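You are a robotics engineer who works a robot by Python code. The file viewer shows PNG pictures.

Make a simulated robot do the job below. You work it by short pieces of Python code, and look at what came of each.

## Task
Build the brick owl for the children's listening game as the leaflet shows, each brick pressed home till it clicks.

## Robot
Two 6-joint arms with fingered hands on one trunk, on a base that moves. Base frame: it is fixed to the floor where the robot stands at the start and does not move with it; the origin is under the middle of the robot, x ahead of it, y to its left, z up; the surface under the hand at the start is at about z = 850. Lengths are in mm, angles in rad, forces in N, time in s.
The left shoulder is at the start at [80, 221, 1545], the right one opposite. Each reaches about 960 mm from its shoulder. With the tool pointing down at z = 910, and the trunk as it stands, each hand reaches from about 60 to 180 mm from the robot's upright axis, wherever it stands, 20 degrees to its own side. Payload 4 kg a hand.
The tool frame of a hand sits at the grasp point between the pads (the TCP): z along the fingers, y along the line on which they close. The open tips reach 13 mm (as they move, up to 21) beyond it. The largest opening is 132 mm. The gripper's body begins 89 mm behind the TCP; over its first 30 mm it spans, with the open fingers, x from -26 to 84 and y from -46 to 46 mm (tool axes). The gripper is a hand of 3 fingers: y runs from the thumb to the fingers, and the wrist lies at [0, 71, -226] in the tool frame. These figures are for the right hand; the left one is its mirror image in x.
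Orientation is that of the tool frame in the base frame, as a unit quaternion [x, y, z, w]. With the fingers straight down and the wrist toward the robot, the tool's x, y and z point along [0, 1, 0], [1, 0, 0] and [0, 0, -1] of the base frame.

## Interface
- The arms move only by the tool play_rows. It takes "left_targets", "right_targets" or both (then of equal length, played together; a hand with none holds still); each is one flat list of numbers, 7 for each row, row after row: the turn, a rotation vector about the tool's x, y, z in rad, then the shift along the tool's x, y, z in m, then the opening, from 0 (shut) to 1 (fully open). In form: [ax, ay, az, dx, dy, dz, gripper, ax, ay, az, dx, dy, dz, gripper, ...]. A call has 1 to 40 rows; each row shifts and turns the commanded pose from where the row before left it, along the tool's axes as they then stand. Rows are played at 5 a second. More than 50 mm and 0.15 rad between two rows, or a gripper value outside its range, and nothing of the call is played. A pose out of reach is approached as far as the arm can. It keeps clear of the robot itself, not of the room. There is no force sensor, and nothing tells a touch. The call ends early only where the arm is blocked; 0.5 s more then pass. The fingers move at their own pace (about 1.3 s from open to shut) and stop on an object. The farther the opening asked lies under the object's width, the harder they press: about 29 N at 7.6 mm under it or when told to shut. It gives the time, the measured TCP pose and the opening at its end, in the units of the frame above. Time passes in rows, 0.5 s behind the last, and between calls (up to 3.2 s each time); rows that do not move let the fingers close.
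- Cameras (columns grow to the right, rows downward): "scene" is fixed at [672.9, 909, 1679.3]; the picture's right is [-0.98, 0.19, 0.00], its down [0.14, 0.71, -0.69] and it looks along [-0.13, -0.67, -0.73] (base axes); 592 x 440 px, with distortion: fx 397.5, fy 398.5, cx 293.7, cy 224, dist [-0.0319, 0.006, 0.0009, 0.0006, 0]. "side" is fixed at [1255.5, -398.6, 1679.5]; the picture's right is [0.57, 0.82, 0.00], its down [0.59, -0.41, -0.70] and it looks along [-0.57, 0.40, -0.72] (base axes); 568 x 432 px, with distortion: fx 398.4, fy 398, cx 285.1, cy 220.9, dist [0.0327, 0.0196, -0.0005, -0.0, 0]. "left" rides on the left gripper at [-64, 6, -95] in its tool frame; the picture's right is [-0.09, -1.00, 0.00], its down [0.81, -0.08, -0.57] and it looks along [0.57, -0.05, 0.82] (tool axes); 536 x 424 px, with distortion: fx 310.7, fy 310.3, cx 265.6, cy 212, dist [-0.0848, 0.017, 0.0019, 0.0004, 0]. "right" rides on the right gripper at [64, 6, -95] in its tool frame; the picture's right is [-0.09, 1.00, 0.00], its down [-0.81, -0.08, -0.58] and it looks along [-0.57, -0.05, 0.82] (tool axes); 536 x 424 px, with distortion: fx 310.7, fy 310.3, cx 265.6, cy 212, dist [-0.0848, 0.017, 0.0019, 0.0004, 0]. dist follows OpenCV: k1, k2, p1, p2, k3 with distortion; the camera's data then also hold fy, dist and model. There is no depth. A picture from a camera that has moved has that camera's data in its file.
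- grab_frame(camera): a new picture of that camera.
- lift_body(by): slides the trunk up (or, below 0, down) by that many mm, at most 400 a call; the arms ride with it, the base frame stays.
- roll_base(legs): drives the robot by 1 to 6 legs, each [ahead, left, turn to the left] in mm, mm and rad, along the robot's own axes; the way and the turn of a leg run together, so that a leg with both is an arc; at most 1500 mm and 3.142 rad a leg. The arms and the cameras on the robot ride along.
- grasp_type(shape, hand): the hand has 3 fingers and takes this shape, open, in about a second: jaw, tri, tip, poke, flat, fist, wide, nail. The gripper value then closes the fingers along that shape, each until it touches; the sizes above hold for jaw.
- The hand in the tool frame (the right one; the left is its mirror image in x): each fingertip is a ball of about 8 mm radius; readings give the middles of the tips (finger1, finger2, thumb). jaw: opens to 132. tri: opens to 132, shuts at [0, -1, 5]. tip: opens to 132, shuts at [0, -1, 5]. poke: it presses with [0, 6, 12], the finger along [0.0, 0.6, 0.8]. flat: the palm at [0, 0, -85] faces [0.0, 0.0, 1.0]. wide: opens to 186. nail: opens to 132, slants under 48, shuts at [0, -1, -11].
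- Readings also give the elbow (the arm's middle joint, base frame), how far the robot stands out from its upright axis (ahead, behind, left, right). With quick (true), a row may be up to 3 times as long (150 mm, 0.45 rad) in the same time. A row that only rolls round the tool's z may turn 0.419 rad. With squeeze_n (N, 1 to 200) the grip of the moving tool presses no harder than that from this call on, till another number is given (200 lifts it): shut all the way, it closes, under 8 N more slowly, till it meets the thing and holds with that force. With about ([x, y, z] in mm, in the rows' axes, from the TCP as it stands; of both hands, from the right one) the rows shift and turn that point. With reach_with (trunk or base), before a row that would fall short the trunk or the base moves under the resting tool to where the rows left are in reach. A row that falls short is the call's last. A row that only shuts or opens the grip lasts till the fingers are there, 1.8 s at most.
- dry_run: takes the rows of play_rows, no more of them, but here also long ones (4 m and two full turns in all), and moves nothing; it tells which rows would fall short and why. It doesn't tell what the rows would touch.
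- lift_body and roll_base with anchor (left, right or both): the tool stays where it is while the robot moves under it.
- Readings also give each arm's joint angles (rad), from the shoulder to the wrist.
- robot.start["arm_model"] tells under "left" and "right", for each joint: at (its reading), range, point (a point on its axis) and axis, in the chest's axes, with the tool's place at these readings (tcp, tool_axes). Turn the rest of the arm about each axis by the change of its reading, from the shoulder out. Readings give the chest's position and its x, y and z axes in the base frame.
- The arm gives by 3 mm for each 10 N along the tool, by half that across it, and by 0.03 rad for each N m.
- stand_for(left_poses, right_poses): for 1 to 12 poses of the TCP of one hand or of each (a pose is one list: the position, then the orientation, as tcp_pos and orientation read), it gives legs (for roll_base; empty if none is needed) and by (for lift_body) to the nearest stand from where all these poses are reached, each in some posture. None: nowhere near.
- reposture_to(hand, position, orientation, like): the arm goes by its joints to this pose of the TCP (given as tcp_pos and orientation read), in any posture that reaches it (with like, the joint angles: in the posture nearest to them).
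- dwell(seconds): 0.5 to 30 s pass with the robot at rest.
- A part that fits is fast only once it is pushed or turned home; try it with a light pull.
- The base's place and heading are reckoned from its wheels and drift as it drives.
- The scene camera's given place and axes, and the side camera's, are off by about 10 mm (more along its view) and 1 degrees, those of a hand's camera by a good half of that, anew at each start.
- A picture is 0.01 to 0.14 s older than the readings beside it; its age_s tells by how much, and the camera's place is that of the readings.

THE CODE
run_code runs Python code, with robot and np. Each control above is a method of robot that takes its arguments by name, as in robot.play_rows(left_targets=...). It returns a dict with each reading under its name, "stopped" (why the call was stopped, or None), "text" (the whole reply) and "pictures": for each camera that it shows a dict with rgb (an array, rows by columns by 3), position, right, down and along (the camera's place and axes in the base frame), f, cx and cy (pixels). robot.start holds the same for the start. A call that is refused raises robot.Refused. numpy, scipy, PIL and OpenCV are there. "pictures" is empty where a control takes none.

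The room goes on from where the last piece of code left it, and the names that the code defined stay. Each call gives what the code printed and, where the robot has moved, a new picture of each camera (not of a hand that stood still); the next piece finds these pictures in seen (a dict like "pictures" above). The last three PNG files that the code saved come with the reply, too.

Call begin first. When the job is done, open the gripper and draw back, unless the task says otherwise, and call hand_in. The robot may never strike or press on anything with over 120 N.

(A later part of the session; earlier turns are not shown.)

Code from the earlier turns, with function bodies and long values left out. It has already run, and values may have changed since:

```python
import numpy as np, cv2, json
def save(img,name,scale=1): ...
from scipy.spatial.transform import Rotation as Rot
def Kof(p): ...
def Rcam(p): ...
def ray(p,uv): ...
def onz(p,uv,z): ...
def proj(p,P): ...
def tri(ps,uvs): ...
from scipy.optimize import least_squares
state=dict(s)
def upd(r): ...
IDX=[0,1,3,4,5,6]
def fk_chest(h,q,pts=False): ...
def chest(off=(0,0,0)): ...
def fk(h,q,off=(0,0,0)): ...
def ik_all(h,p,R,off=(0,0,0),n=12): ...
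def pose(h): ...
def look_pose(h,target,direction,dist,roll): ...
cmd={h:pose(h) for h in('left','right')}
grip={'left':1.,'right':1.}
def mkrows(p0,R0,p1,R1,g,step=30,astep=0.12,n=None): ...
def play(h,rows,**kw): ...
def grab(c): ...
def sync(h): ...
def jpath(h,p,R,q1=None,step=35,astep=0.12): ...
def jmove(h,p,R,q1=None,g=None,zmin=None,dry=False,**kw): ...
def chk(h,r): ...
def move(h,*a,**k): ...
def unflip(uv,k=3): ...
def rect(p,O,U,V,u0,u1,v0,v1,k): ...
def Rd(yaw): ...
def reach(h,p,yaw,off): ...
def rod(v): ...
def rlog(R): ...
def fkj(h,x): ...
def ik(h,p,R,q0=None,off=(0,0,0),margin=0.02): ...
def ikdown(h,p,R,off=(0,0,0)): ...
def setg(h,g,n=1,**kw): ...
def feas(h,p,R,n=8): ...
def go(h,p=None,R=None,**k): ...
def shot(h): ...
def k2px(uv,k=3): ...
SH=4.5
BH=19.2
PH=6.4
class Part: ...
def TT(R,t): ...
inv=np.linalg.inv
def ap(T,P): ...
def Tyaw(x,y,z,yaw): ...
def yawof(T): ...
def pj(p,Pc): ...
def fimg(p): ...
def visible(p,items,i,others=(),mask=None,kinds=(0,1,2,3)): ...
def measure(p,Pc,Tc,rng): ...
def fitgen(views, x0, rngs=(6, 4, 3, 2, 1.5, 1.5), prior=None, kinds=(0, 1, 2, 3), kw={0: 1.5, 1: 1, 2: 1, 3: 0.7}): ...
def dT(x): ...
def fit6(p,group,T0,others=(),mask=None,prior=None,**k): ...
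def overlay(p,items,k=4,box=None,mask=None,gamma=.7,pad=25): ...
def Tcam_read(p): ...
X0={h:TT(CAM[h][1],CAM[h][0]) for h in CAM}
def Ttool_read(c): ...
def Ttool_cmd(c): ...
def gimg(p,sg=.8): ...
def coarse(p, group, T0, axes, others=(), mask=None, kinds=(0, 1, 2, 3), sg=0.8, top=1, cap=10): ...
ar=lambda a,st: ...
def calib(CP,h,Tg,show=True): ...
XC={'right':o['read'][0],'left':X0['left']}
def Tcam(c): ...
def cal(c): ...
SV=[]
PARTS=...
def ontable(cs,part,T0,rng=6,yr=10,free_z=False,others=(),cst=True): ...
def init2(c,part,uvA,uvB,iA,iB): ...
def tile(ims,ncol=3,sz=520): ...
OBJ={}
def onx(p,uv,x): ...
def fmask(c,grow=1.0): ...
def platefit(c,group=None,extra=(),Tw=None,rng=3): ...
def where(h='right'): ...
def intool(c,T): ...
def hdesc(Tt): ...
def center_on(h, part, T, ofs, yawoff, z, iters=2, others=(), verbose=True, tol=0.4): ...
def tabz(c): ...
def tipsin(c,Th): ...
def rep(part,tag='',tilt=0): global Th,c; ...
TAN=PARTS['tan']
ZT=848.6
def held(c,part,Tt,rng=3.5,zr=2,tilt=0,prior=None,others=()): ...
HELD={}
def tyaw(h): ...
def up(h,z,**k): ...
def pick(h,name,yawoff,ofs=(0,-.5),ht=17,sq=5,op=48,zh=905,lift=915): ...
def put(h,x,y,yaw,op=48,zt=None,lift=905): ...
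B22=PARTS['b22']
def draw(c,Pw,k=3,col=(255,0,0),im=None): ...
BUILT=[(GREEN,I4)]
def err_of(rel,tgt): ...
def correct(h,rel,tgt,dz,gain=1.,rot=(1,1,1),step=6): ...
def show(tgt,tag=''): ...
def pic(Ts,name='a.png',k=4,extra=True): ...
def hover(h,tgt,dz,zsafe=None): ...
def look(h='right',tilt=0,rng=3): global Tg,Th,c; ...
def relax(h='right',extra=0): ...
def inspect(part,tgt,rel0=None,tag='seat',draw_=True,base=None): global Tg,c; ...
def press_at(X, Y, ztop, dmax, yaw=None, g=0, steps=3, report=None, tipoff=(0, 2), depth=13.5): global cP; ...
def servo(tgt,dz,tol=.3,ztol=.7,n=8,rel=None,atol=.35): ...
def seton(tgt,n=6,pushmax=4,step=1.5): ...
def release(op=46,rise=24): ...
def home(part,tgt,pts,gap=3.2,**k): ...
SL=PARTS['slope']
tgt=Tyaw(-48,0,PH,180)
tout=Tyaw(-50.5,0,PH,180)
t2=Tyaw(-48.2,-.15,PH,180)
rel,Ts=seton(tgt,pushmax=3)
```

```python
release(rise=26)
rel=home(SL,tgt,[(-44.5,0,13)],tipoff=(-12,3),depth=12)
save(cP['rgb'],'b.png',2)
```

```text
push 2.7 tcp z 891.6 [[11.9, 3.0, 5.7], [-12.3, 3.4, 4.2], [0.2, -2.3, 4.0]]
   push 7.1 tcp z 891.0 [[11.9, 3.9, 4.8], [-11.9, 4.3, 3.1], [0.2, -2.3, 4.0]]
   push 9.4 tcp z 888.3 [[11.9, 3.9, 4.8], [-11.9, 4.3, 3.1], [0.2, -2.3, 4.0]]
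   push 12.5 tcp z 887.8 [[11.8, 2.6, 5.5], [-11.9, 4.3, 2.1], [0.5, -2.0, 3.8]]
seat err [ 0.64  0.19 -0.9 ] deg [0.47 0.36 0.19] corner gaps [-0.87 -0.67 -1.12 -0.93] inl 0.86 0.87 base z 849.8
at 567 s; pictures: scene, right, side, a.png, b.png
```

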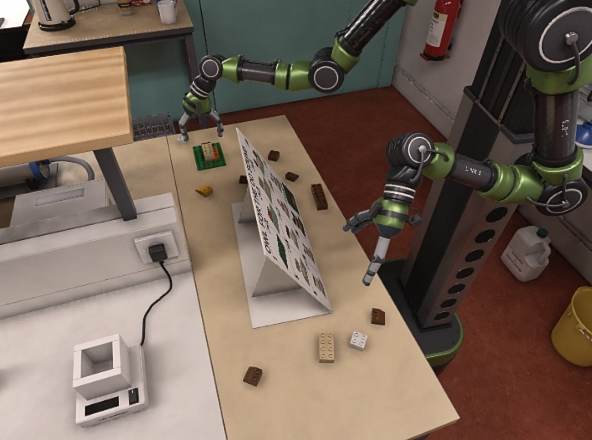

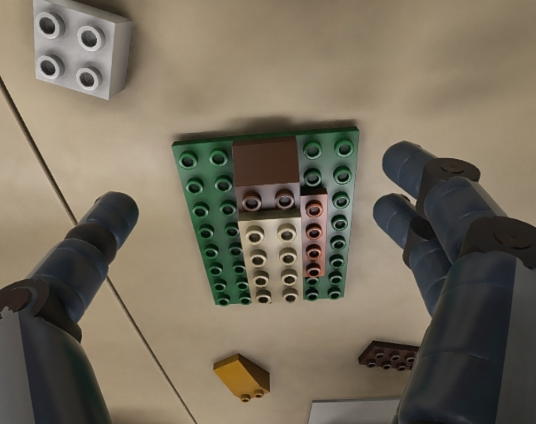

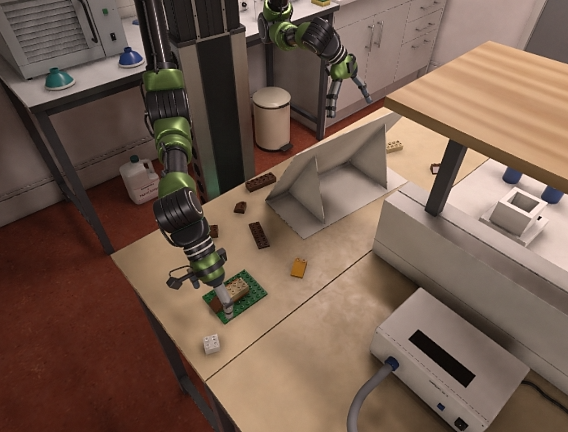

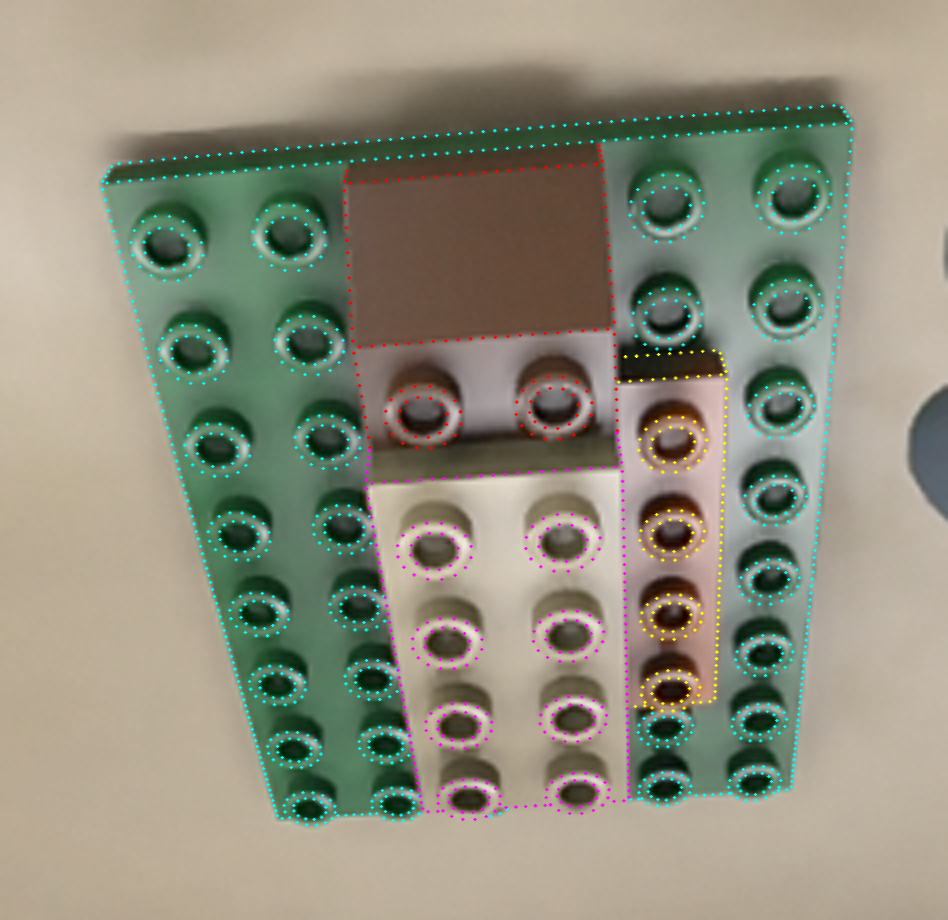

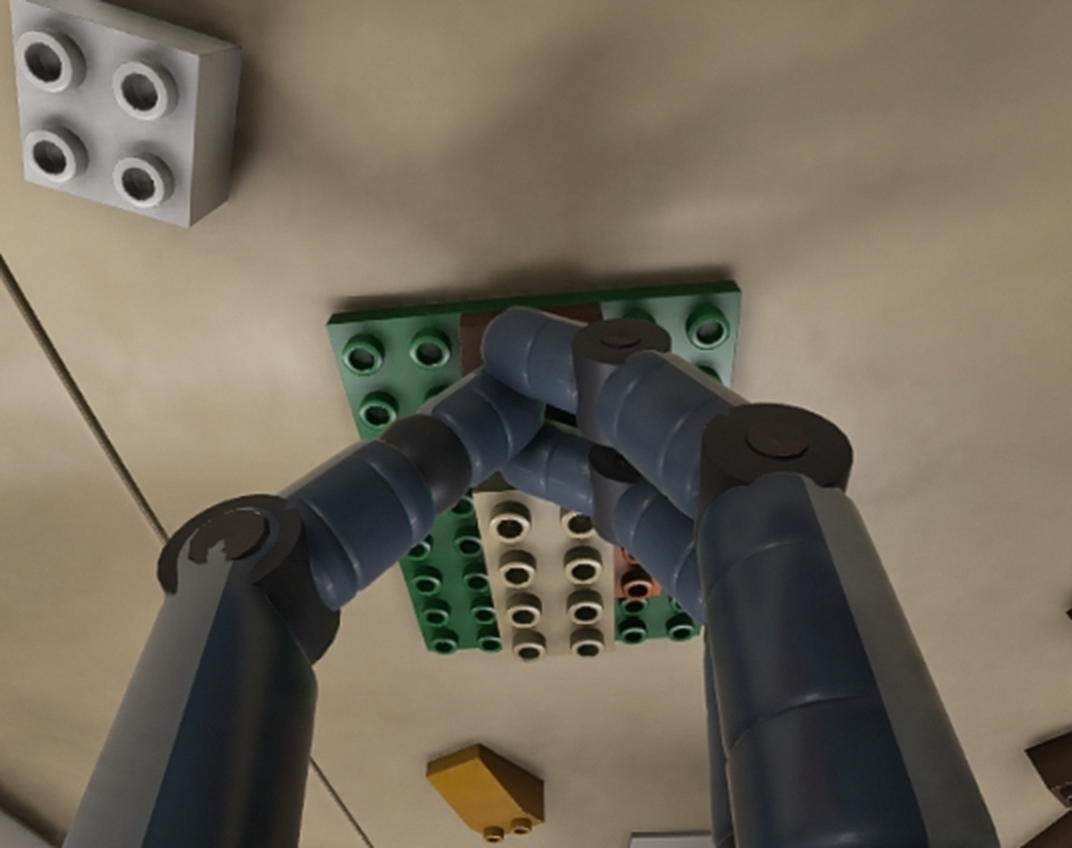

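```python
BUILT.append((SL,tgt))
up('right',960)
sync('left');grip['left']=1.
LS=[]
p=np.array([420,540,960.]);R=Rd(230)
q1,e=ik('left',p,R);print(q1,e)
jmove('left',p,R,q1=q1,zmin=950);move('left',hold=2,verbose=False)
LS.append(shot('left'))
save(LS[0]['rgb'],'a.png',3)
```

```text
[ 0.46 -0.34  0.    2.28 -0.27 -1.29 -2.74] 0.00023336525801236345
left at [419.6 541.8 960.4] err [-0.4  1.8  0.4] rot err [-0.0058, -0.0043, -0.0042] t 570.4
at 571 s; pictures: scene, right, left, side, a.png
```

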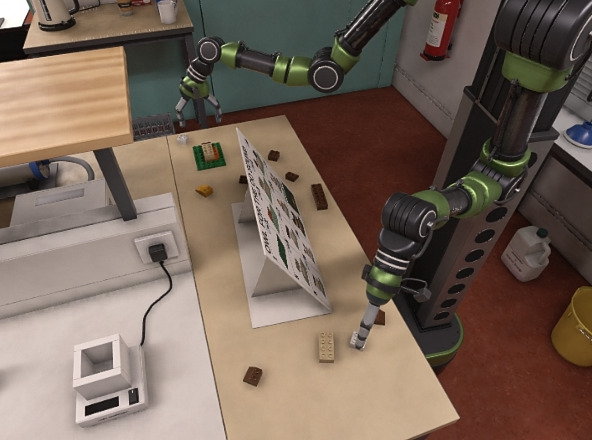

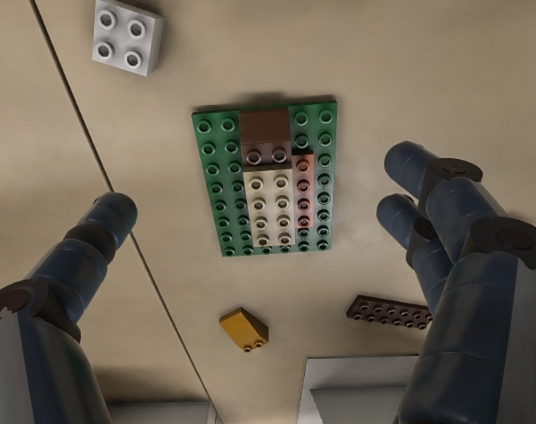

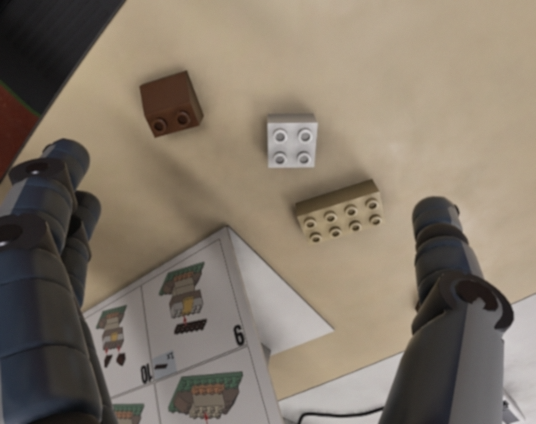

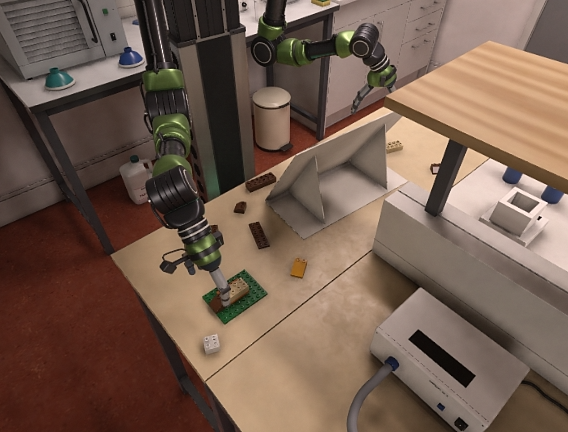

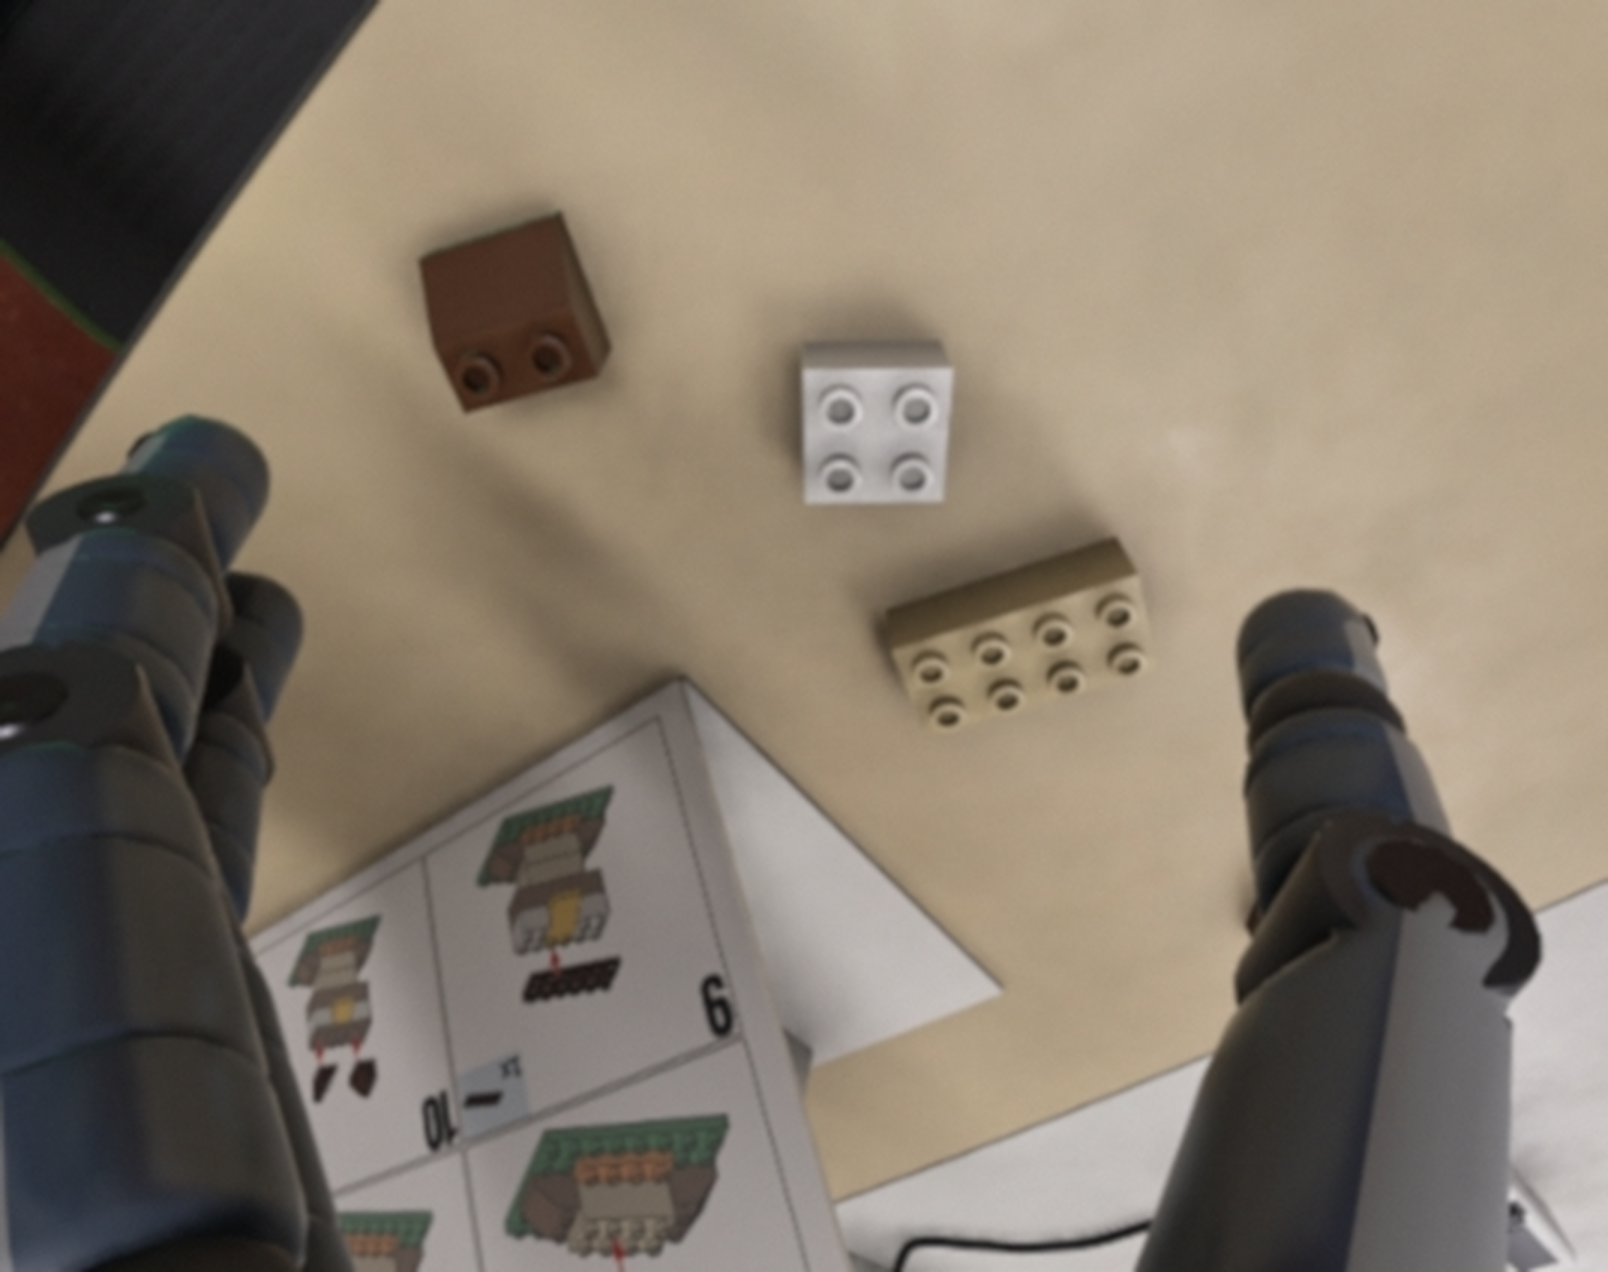

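```python
c=LS[0]
for nm,part,T0 in(('slC',SL,init2(c,SL,k2px((478,378)),k2px((549,358)),(-8,8),(-8,-8))),
                  ('whL',B22,init2(c,B22,k2px((840,409)),k2px((912,476)),(8,8),(-8,-8))),
                  ('tanL',TAN,init2(c,TAN,k2px((930,669)),k2px((1128,660)),(-24,8),(24,-8)))):
    T,info=ontable([c],part,T0,free_z=True,rng=3);OBJ[nm]=[part,T];print(nm,T[:3,3],round(yawof(T),1),info)
for p,y in[((450,550,915),228),((455,550,915),255),((460,555,915),280),((450,560,915),300),((500,570,930),260),((640,590,940),240)]:
    if not feas('left',p,Rd(y)): print('skip',p,y);continue
    go('left',p,Rd(y),hold=3);LS.append(shot('left'))
save(tile([c['rgb'] for c in LS],4,400),'a.png')
```

```text
slC [377.88 493.74 840.78] 160.2 {'n': 227, 'inl': 0.85, 'med': 0.24, 'w': 0.92}
whL [443.68 545.14 843.95] 146.3 {'n': 256, 'inl': 0.95, 'med': 0.22, 'w': 0.96}
tanL [519.65 544.35 841.05] 76.6 {'n': 400, 'inl': 0.83, 'med': 0.32, 'w': 0.71}
left at [451.  549.5 916.8] err [ 1.  -0.5  1.8] rot err [-0.0045, -0.0004, -0.0016] w 131.9 t 572.4
left at [454.3 551.1 916.6] err [-0.7  1.1  1.6] rot err [-0.0003, -0.002, -0.0011] w 131.9 t 573.8
left at [459.3 555.2 915.9] err [-0.7  0.2  0.9] rot err [0.0003, -0.004, -0.0003] w 131.9 t 575.3
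left at [448.4 560.3 915.1] err [-1.6  0.3  0.1] rot err [0.003, -0.0033, -0.0036] w 131.9 t 576.6
left at [501.4 571.  930. ] err [1.4 1.  0. ] rot err [0.0016, -0.0042, -0.0017] w 131.9 t 578.7
left at [636.7 589.1 938.6] err [-3.3 -0.9 -1.4] rot err [-0.0044, -0.0009, -0.0047] w 131.9 t 580.5
at 580 s; pictures: scene, left, side, a.png
```

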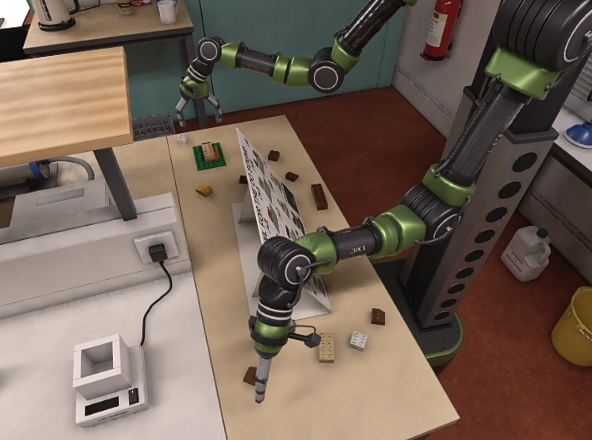

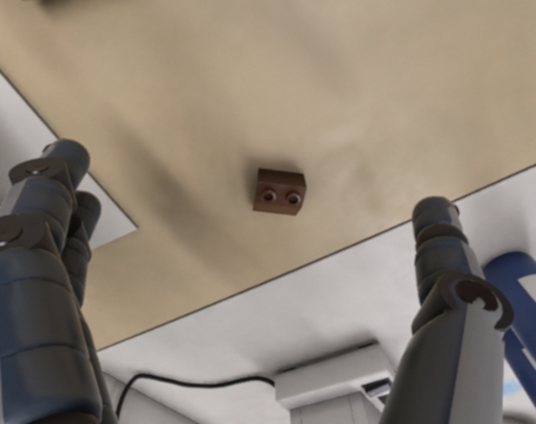

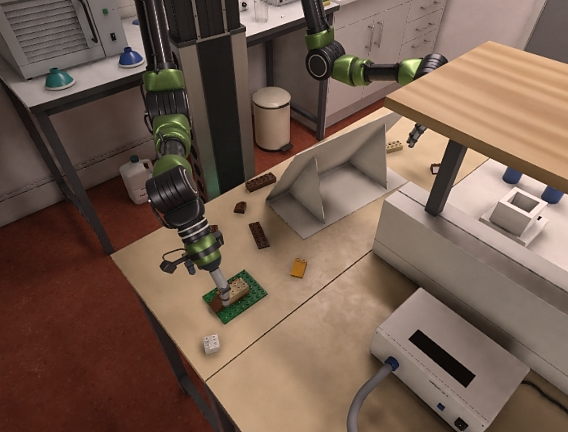

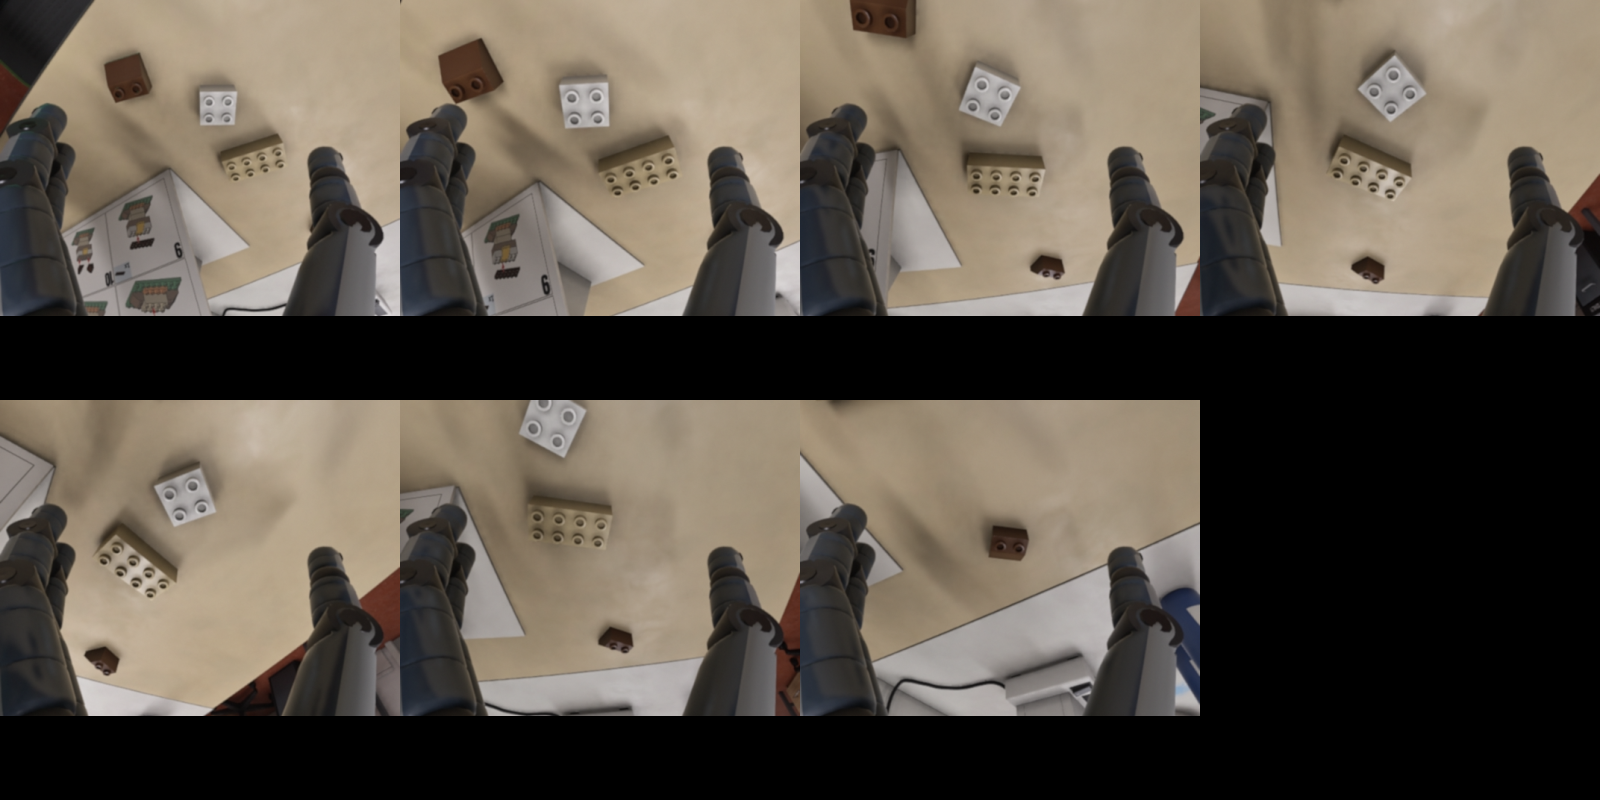

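```python
obs=[];names=['slC','whL','tanL']
for i,c in enumerate(LS[:6]):
    for nm in names:
        if nm=='slC' and i>1: continue
        if nm=='whL' and i>4: continue
        part,T=OBJ[nm];T1,info=ontable([c],part,T,free_z=True,rng=7.5,yr=2.5);print(i,nm,T1[:3,3],round(yawof(T1),1),info['inl'],info['w'])
        if info['inl']>.78:
            S=np.c_[part.studs,np.full(len(part.studs),BH+SH)];obs.append((c,names.index(nm),S,pj(c,ap(inv(Tcam(c))@T1,S))))
def res(x):
    X=X0['left']@dT(x[:6]);out=[]
    for c,k,S,uv in obs:
        T=Tyaw(x[6+3*k],x[7+3*k],ZT,x[8+3*k]);out.append((pj(c,ap(inv(Ttool_read(c)@X)@T,S))-uv).ravel()/np.sqrt(len(S)/2))
    return np.r_[np.concatenate(out),x[:3]/5,x[3:6]/.5]
x0=np.r_[np.zeros(6),np.concatenate([[OBJ[n][1][0,3],OBJ[n][1][1,3],yawof(OBJ[n][1])] for n in names])]
r=least_squares(res,x0);XC['left']=X0['left']@dT(r.x[:6]);print(r.x,XC['left'][:3,3],r.fun.std())
for k,n in enumerate(names):OBJ[n][1]=Tyaw(r.x[6+3*k],r.x[7+3*k],ZT,r.x[8+3*k])
c=LS[6];T0=init2(c,SL,(269,195),(293,198),(-8,-8),(-8,8));T,info=ontable([c],SL,T0,free_z=True,rng=3);OBJ['slD']=[SL,T];print(T[:3,3],yawof(T),info)
save(overlay(c,[(SL,inv(Tcam(c))@T)],k=6),'a.png')
print('    '+''.join('%-6d'%y for y in range(-180,180,60)))
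for h,p in[('left',OBJ[n][1][:3,3]+[0,0,18]) for n in names+['slD']]+[(h,np.array(p)) for p in[(415,190,866),(415,290,866),(445,-100,866),(416,80,866),(478,-33,866)] for h in('left','right')]:
    print('   ',''.join('#' if ikdown(h,p,Rd(y))[1]<.5 else '.' for y in range(-180,180,10)),h,p)
print('leaflet corners',onz(cal(LS[0]),k2px([(683,678),(1003,990)]),ZT+1),onz(cal(SV[2]),[(1335-1072,260)],ZT+1))
```

```text
0 slC [377.88 493.74 840.77] 160.2 0.85 0.92
0 whL [443.68 545.14 843.95] 146.3 0.95 0.96
0 tanL [519.66 544.35 841.04] 76.6 0.83 0.71
1 slC [376.49 492.2  841.63] 159.8 0.86 0.85
1 whL [443.13 543.87 843.59] 146.1 0.96 0.94
1 tanL [518.39 543.13 842.06] 76.6 0.73 0.72
2 whL [444.68 545.86 843.71] 146.3 0.98 0.96
2 tanL [519.99 545.21 842.18] 76.9 0.71 0.79
3 whL [446.61 547.31 844.64] 146.2 0.92 0.87
3 tanL [521.46 546.58 844.05] 76.7 0.73 0.79
4 whL [446.42 548.59 843.16] 146.2 0.85 0.9
4 tanL [522.02 548.03 841.7 ] 76.6 0.78 0.75
5 tanL [520.29 546.09 842.98] 76.7 0.89 0.7
[  3.2   -1.41  -5.09  -0.28  -0.17  -0.08 375.91 498.95 160.1  441.78 548.88 146.21 516.03 549.16  76.73] [-68.35   3.19 -98.35] 0.48612202651809366
[684.9  578.21 845.12] -33.0753195700186 {'n': 235, 'inl': 0.73, 'med': 0.37, 'w': 0.99}
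    -180  -120  -60   0     60    120   
    ###.##########...............####### left [375.91 498.95 866.6 ]
    ###.##########...............####### left [441.78 548.88 866.6 ]
    ##..##########..............######## left [516.03 549.16 866.6 ]
    ##.#############.........########### left [684.9  578.21 863.12]
    ########..............##########.### left [415 190 866]
    ####..##########..............###### right [415 190 866]
    #########...............##########.# left [415 290 866]
    #####..###########............###### right [415 290 866]
    #########.......##############.##### left [ 445 -100  866]
    ###########..............##########. right [ 445 -100  866]
    #######.............###########.#### left [416  80 866]
    ###.##########...............####### right [416  80 866]
    #########........##############.#### left [478 -33 866]
    ..##########..............########## right [478 -33 866]
leaflet corners [[480.48 461.93 849.6 ]
 [669.94 466.29 849.6 ]] [[491.31  47.51 849.6 ]]
at 580 s; pictures: a.png
```

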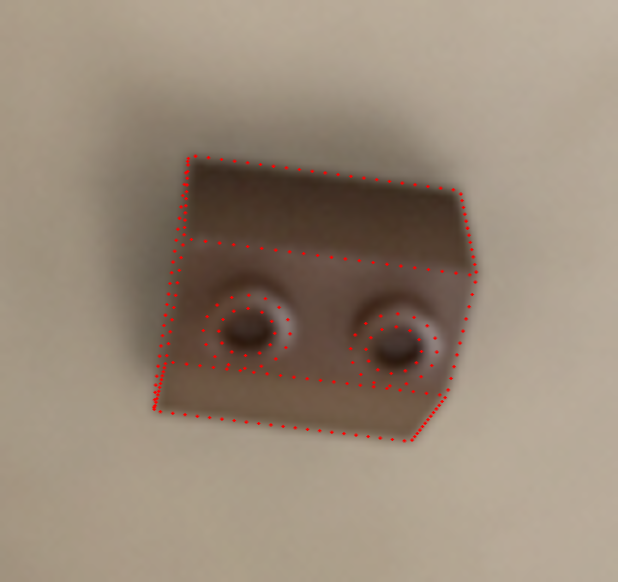

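```python
def center_on(h,part,T,ofs,yawoff,z,iters=2,others=(),verbose=True,tol=.4):
    for i in range(iters+1):
        c=shot(h)
        if h=='left': T=Tyaw(T[0,3],T[1,3],ZT,yawof(T))
        T,info=ontable([c],part,T,free_z=(h=='right'),rng=3 if i else 5.25,yr=2.5,others=others);Tt=intool(c,T)
        if info['inl']*min(1,info['w'])<.45: print('  weak fit',info)
        e=np.array([Tt[0,3]-ofs[0],Tt[1,3]-ofs[1],0]);p0,R0=cmd[h]
        ytool=np.degrees(np.arctan2(c['Rt'][1,1],c['Rt'][0,1]));dy=(yawof(T)+yawoff-ytool+180)%360-180
        if verbose: print(' z',c['tcp'][2],'in tool',Tt[:3,3],'dyaw %.2f'%dy,info['inl'],info['w'])
        if i==iters or (np.abs(e).max()<tol and abs(dy)<.5 and abs(p0[2]-z)<.01): break
        p=p0+R0@e;p[2]=z;move(h,p,rod([0,0,np.radians(dy)])@R0,hold=2,verbose=False,step=12)
    return T,Tt,c
OBJ['slD'][1][2,3]=ZT
go('left',[500,570,940],Rd(245),verbose=False)
c,Th=pick('left','slC',90,ofs=(-3,-.5),ht=17.5,sq=5,lift=915)
save(overlay(c,[(SL,inv(XC['left'])@Th)],k=5,pad=50),'a.png')
```

```text
!! ["left hand out of reach, approached as far as the arm can: row 1 (row 1: the arm would meet the robot's body; short by 11.0 mm and 0.0 rad)"] None
Traceback (most recent call last):
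  File "code46", line 19, in up
    p=cmd[h][0].copy();p[2]=z;return go(h,p,verbose=False,**k)
                                     ~~^^^^^^^^^^^^^^^^^^^^^^^
  File "code16", line 13, in go
    return move(h,p,R,**k)
  File "code5", line 41, in move
    r=_move(h,*a,**k);chk(h,r);return r
                      ~~~^^^^^
  File "code5", line 38, in chk
    print('!!',bad,r['stopped']); sync(h); raise RuntimeError('short')
                                           ^^^^^^^^^^^^^^^^^^^^^^^^^^^
RuntimeError: short
at 584 s; pictures: scene, left, side
```

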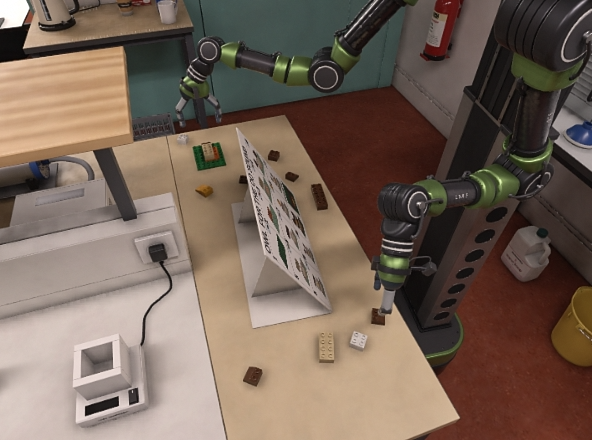

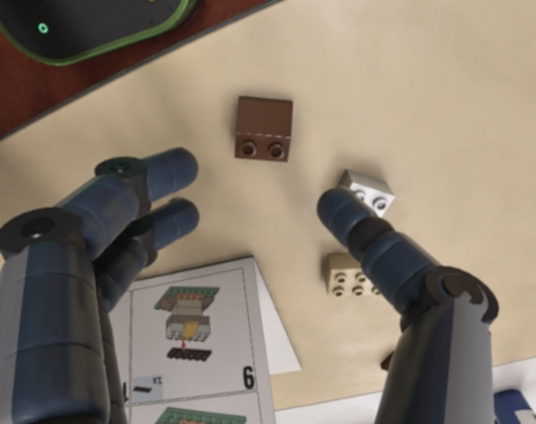

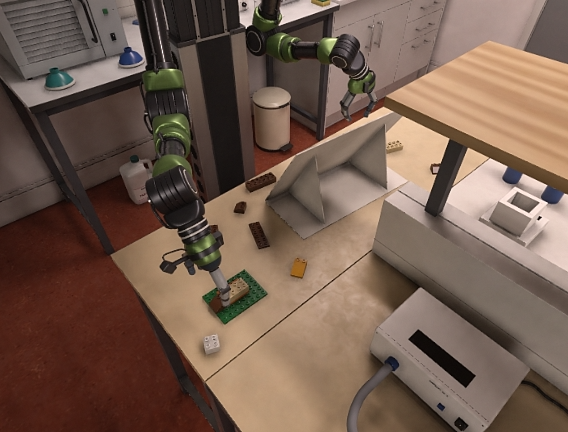

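```python
print(state['left_joint angles'],state['left_elbow'],cmd['left'][0])
def dry(h,way):
    p0,R0=cmd[h];rows=[]
    for p,R in way:
        rows+=mkrows(p0,R0,np.array(p,float),R,grip[h],step=60,astep=.3);p0,R0=np.array(p,float),R
    r=robot.dry_run(**{h+'_targets':[float(x) for row in rows for x in row]});return r['text']
p=cmd['left'][0]
print(dry('left',[([p[0],p[1],865],cmd['left'][1])]))
q=lambda R:Rot.from_matrix(R).as_quat().tolist()
print(robot.stand_for(left_poses=[[p[0],p[1],865]+q(Rd(250)),[405,195,865]+q(Rd(245)),[405,345,865]+q(Rd(75)),[405,415,865]+q(Rd(75))])['text'])
```

```text
[0.257, -0.478, 0.0, 2.295, -0.564, -1.395, -2.199] [24.2, 343.9, 1114.3] [379.6 495.5 935. ]
left hand would fall short: row 1, 2 (row 1: the arm would meet the robot's body; short by 20.0 mm and 0.0 rad; the last pose is in reach with the trunk moved by 50.0 mm; with reach_with the robot looks for a place from which the rows are in reach)
left fingertips at the last pose, as now bent (base frame): [[356.0, 472.0, 859.0], [379.0, 464.0, 859.0], [390.0, 529.0, 860.0]]
legs: []
by: 100.0
at 584 s; pictures: scene, side
```

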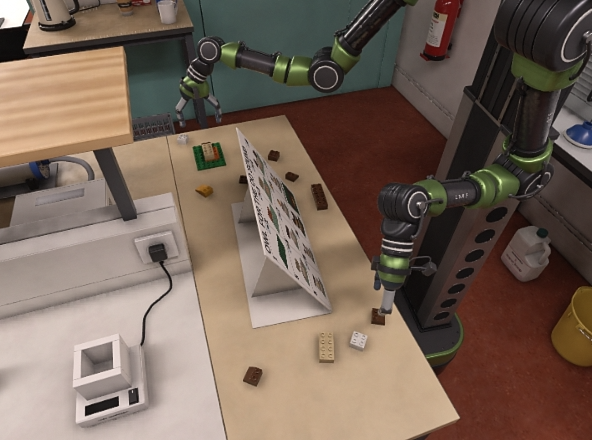

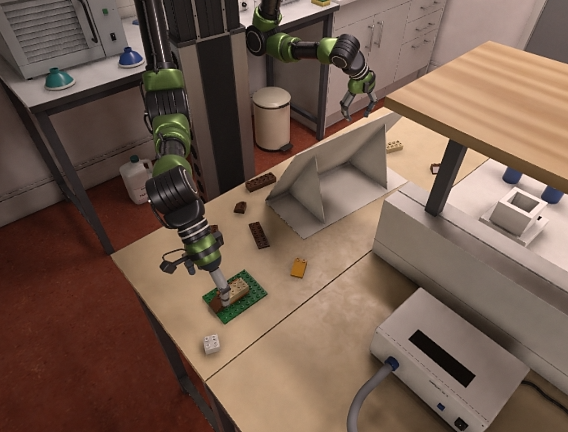

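```python
r=upd(robot.lift_body(by=90));sync('left');sync('right')
T=OBJ['slC'][1]
print(dry('left',[([T[0,3],T[1,3],865],Rd(250)),([T[0,3],T[1,3],915],Rd(250)),([405,195,915],Rd(245)),([405,195,865],Rd(245))]))
go('left',[T[0,3],T[1,3],930],Rd(250),verbose=False)
c,Th=pick('left','slC',90,ofs=(-3,-.5),ht=17.5,sq=5,lift=915)
save(overlay(c,[(SL,inv(XC['left'])@Th)],k=5,pad=50),'a.png')
```

```text
every row is in reach
left fingertips at the last pose, as now bent (base frame): [[382.0, 172.0, 861.0], [403.0, 162.0, 861.0], [420.0, 226.0, 861.0]]
before grip pos [-2.54  0.31 17.11] tilt(x,y) [-0.19 -0.02] yaw 179.52
held pos [-2.04  0.43 18.55] tilt(x,y) [ 1.94 -0.67] yaw -179.38 {'n': 160, 'inl': 0.83, 'med': 0.3, 'w': 0.85} w 27.8
lifted pos [-1.8   0.4  18.83] tilt(x,y) [ 1.83 -0.43] yaw -179.64 {'n': 160, 'inl': 0.87, 'med': 0.23, 'w': 0.86} w 27.8
at 596 s; pictures: scene, right, left, side, a.png
```

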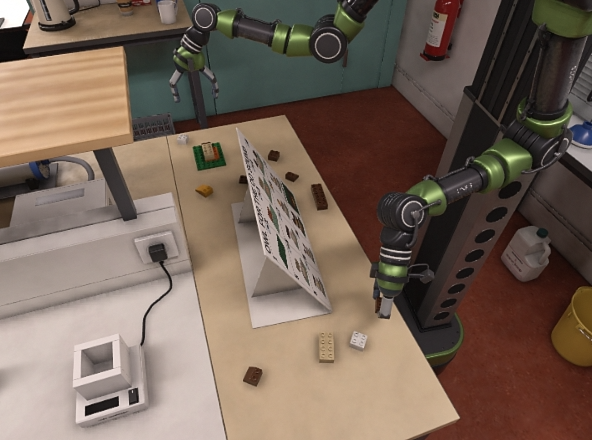

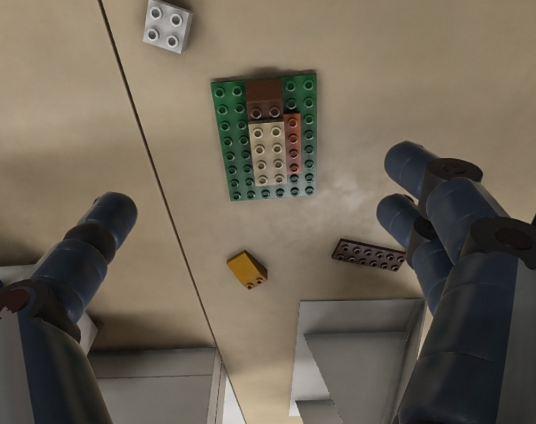

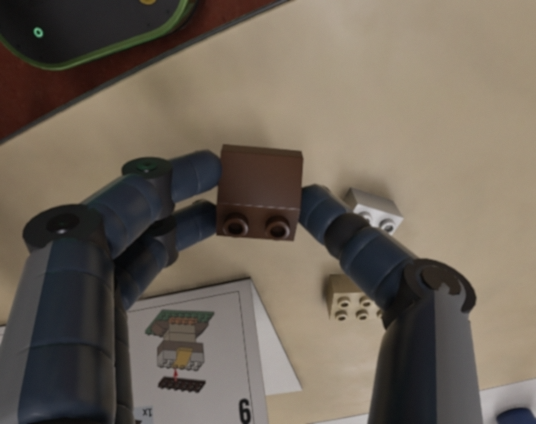

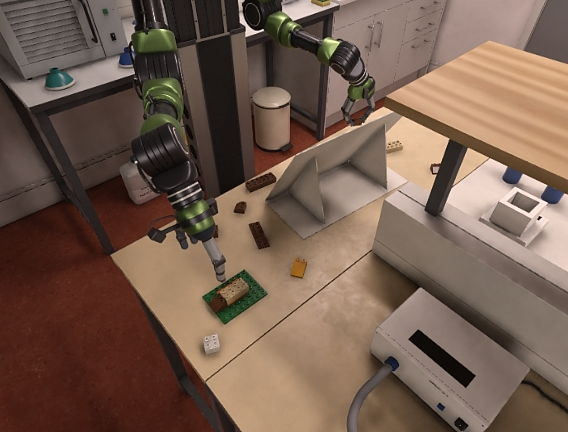

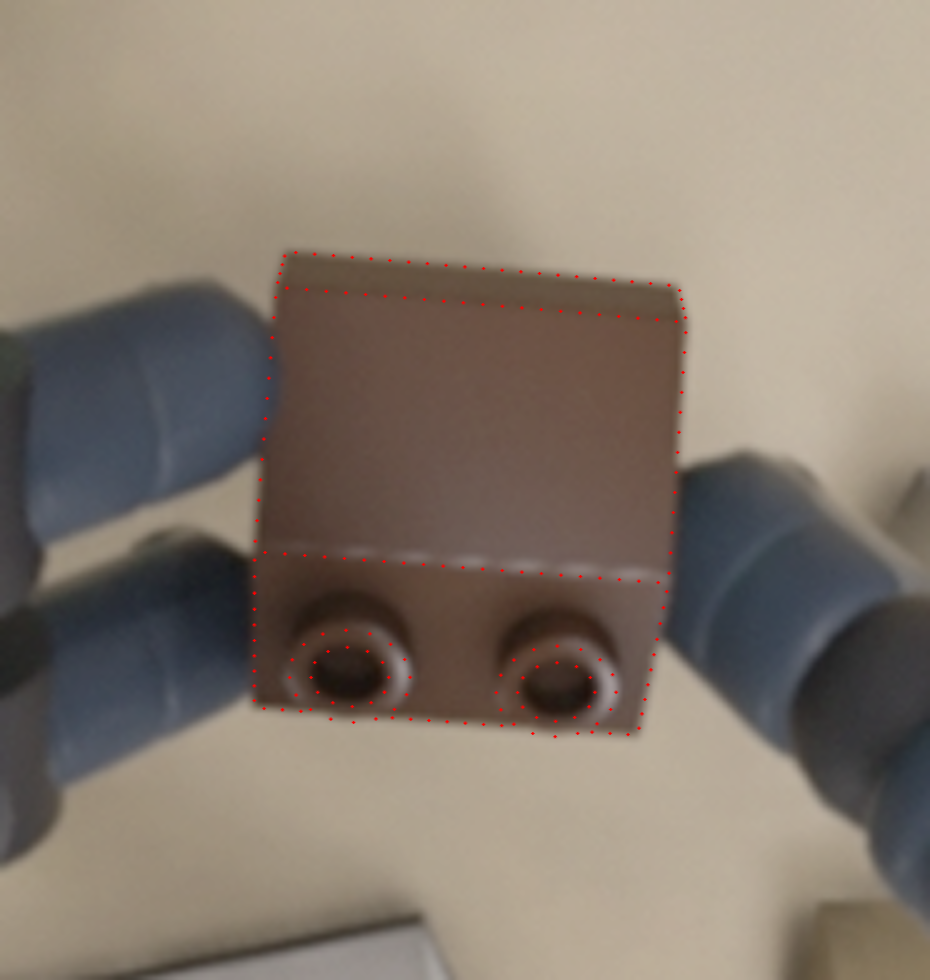

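```python
def lput(x,y,yaw,ht):
    HELD['left'][1][2,3]=ht;put('left',x,y,yaw)
lput(408,195,250,17.1)
go('left',[400,500,915],Rd(240),verbose=False)
c,Th=pick('left','whL',90,ht=18,sq=5,lift=915)
go('left',[405,470,915],verbose=False)
lput(408,272,256,18)
```

```text
put slC [409.89 195.31 844.86] 160.4 {'n': 194, 'inl': 0.83, 'med': 0.23, 'w': 0.89}
before grip pos [ 0.03 -0.57 18.3 ] tilt(x,y) [-0.1  0.2] yaw 179.98
held pos [ 0.55  1.35 18.76] tilt(x,y) [-0.6   0.39] yaw -179.32 {'n': 195, 'inl': 0.88, 'med': 0.28, 'w': 0.94} w 27.4
lifted pos [ 0.59  1.14 18.98] tilt(x,y) [-0.44  0.89] yaw -179.65 {'n': 196, 'inl': 0.89, 'med': 0.27, 'w': 0.8} w 27.4
put whL [407.64 271.02 846.08] 166.1 {'n': 241, 'inl': 0.83, 'med': 0.25, 'w': 1.01}
at 625 s; pictures: scene, left, side
```

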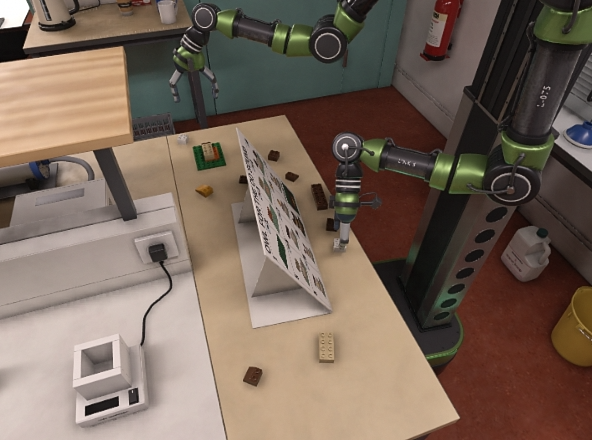

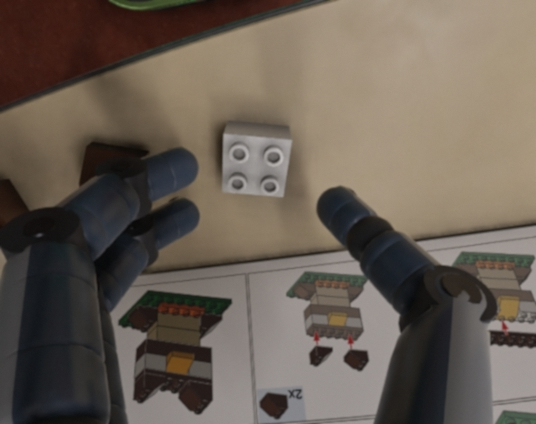

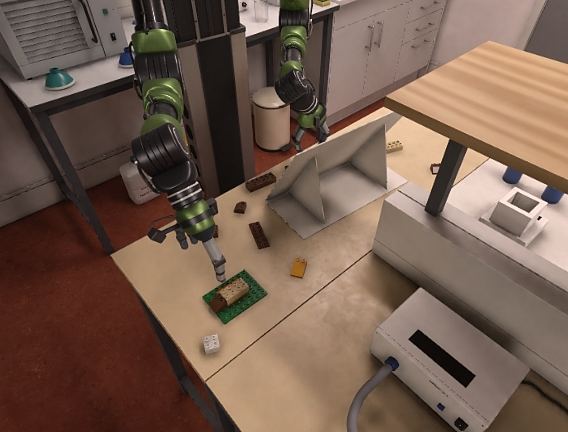

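```python
LO=np.array([480.5,462,850]);LU=np.array([491.3-480.5,47.5-462,0]);LW=np.linalg.norm(LU);LU/=LW
LV=np.array([152.3,4,261.9]);LV-=LU*(LV@LU);LH=305.;LV/=np.linalg.norm(LV)
def spheres(h,q):
    c0,C=chest();p,R,J,P=fkj(h,np.array(q)[IDX]);p=C@p+c0;R=C@R;P=P@C.T+c0;sg=1 if h=='right' else -1
    w=grip[h]*66+8
    S=[(p+R@np.array(v),r) for v,r in[((0,w,5),22),((0,-w,5),12),((0,max(w,50),-45),26),((0,-max(w,50),-45),15),((0,0,-105),50),((sg*64,6,-100),28),((0,35,-165),48),((0,71,-226),68)]]
    wr=p+R@np.array([0,71,-226])
    S+=[(P[2]+(wr-P[2])*t,52) for t in(0,.25,.5,.75)]
    return S
def clear(h,q):
    dl=dt=1e9
    for x,r in spheres(h,q):
        d=x-LO;u=np.clip(d@LU,0,LW);v=np.clip(d@LV,0,LH);dl=min(dl,np.linalg.norm(d-u*LU-v*LV)-r);dt=min(dt,x[2]-r-ZT)
    return dl,dt
def jclear(h,q1):
    q0=np.array(state[h+'_joint angles']);C=np.array([clear(h,q0+(q1-q0)*t) for t in np.linspace(0,1,30)]);return C.min(0)
def switch(h,p,yaw,need=(30,60)):
    q1,e=ikdown(h,p,Rd(yaw));assert e<.5;cl=jclear(h,q1);print('switch',q1,'clear',cl);assert cl[0]>need[0] and cl[1]>need[1]
    return jmove(h,np.array(p,float),Rd(yaw),q1=q1,zmin=900)
go('left',[420,480,950],Rd(260),verbose=False);go('left',[450,640,980],Rd(275),verbose=False)
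switch('left',[450,640,980],140)
for p,y in[((516,549,866),167),((685,578,864),147),((600,620,864),100),((600,620,864),190),((408,350,866),75),((408,425,866),75)]:
    q1,e=ikdown('left',p,Rd(y));print(p,y,round(e,2),q1,clear('left',q1))
```

```text
switch [ 0.91  0.02  0.    1.73  0.71 -1.74  1.66] clear [119.73 103.68]
left at [451.2 640.4 977.9] err [ 1.2  0.4 -2.1] rot err [-0.0045, 0.0001, 0.0054] t 638.0
(516, 549, 866) 167 0.0 [ 0.57 -0.07  0.    1.5   0.59 -0.99  2.12] (np.float64(40.55182614502718), np.float64(-9.604429286654295))
(685, 578, 864) 147 0.0 [ 0.47  0.52  0.    0.68  0.75 -0.96  1.73] (np.float64(83.05798888958282), np.float64(-11.60450460637685))
(600, 620, 864) 100 0.0 [ 0.63  0.55  0.    0.63  0.62 -1.54  0.98] (np.float64(111.8067548408074), np.float64(-11.604371728123056))
(600, 620, 864) 190 0.0 [ 0.55  0.19  0.    1.18  0.36 -0.74  2.58] (np.float64(94.4499922446191), np.float64(-11.604598184900397))
(408, 350, 866) 75 0.0 [ 0.15 -0.26  0.    1.68  0.64 -1.7   1.15] (np.float64(40.975848606153335), np.float64(-9.604084180152881))
(408, 425, 866) 75 0.0 [ 0.4  -0.21  0.    1.63  0.55 -1.85  0.94] (np.float64(39.287194869182116), np.float64(-9.604237741742395))
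at 638 s; pictures: scene, left, side
```

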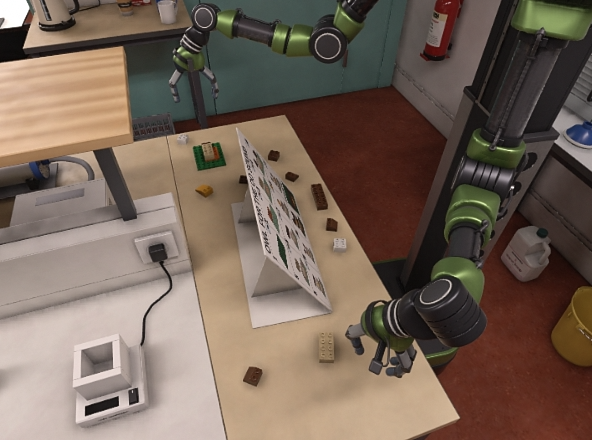

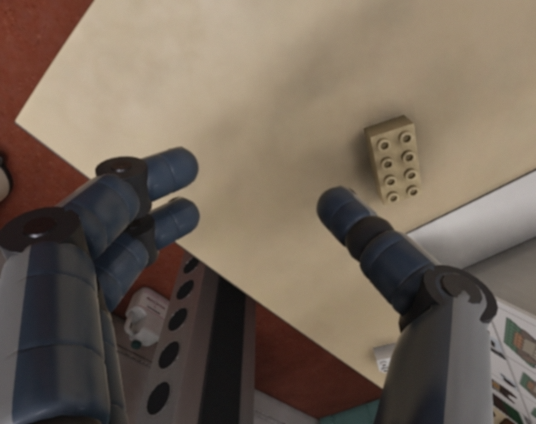

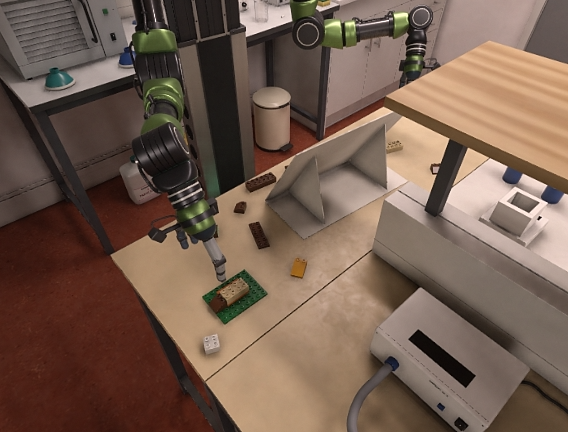

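```python
def feas(h,p,R,n=8,need=15):
    p0,R0=cmd[h];q=np.array(state[h+'_joint angles']);rv=rlog(R0.T@R)
    n=max(n,int(np.linalg.norm(rv)/.15))
    for t in np.linspace(0,1,n+1)[1:]:
        q,e=ik(h,p0+(np.array(p)-p0)*t,R0@rod(rv*t),q,margin=0.015)
        if e>.5: print('no ik',t,q);return False
        if clear(h,q)[0]<need: print('near leaflet',t,clear(h,q));return False
    return True
go('left',[500,570,930],Rd(160),verbose=False)
c,Th=pick('left','tanL',90,ht=18,sq=5,lift=915)
go('left',[405,540,915],Rd(120),verbose=False)
go('left',[405,450,915],Rd(85),verbose=False)
lput(408,352,85,18)
```

```text
weak fit {'n': 387, 'inl': 0.48, 'med': 0.58, 'w': 0.77}
  weak fit {'n': 387, 'inl': 0.49, 'med': 0.6, 'w': 0.78}
  weak fit {'n': 384, 'inl': 0.46, 'med': 0.65, 'w': 0.7}
before grip pos [-0.09 -0.53 18.9 ] tilt(x,y) [0.07 0.4 ] yaw -179.89
held pos [ 0.19  0.11 19.63] tilt(x,y) [-0.14  0.33] yaw -179.56 {'n': 358, 'inl': 0.81, 'med': 0.29, 'w': 0.89} w 25.5
lifted pos [ 0.38  0.12 19.85] tilt(x,y) [-0.3   0.22] yaw -179.50 {'n': 359, 'inl': 0.78, 'med': 0.27, 'w': 0.86} w 25.5
put tanL [410.78 351.76 847.47] -4.9 {'n': 391, 'inl': 0.87, 'med': 0.31, 'w': 0.77}
at 658 s; pictures: scene, left, side
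```

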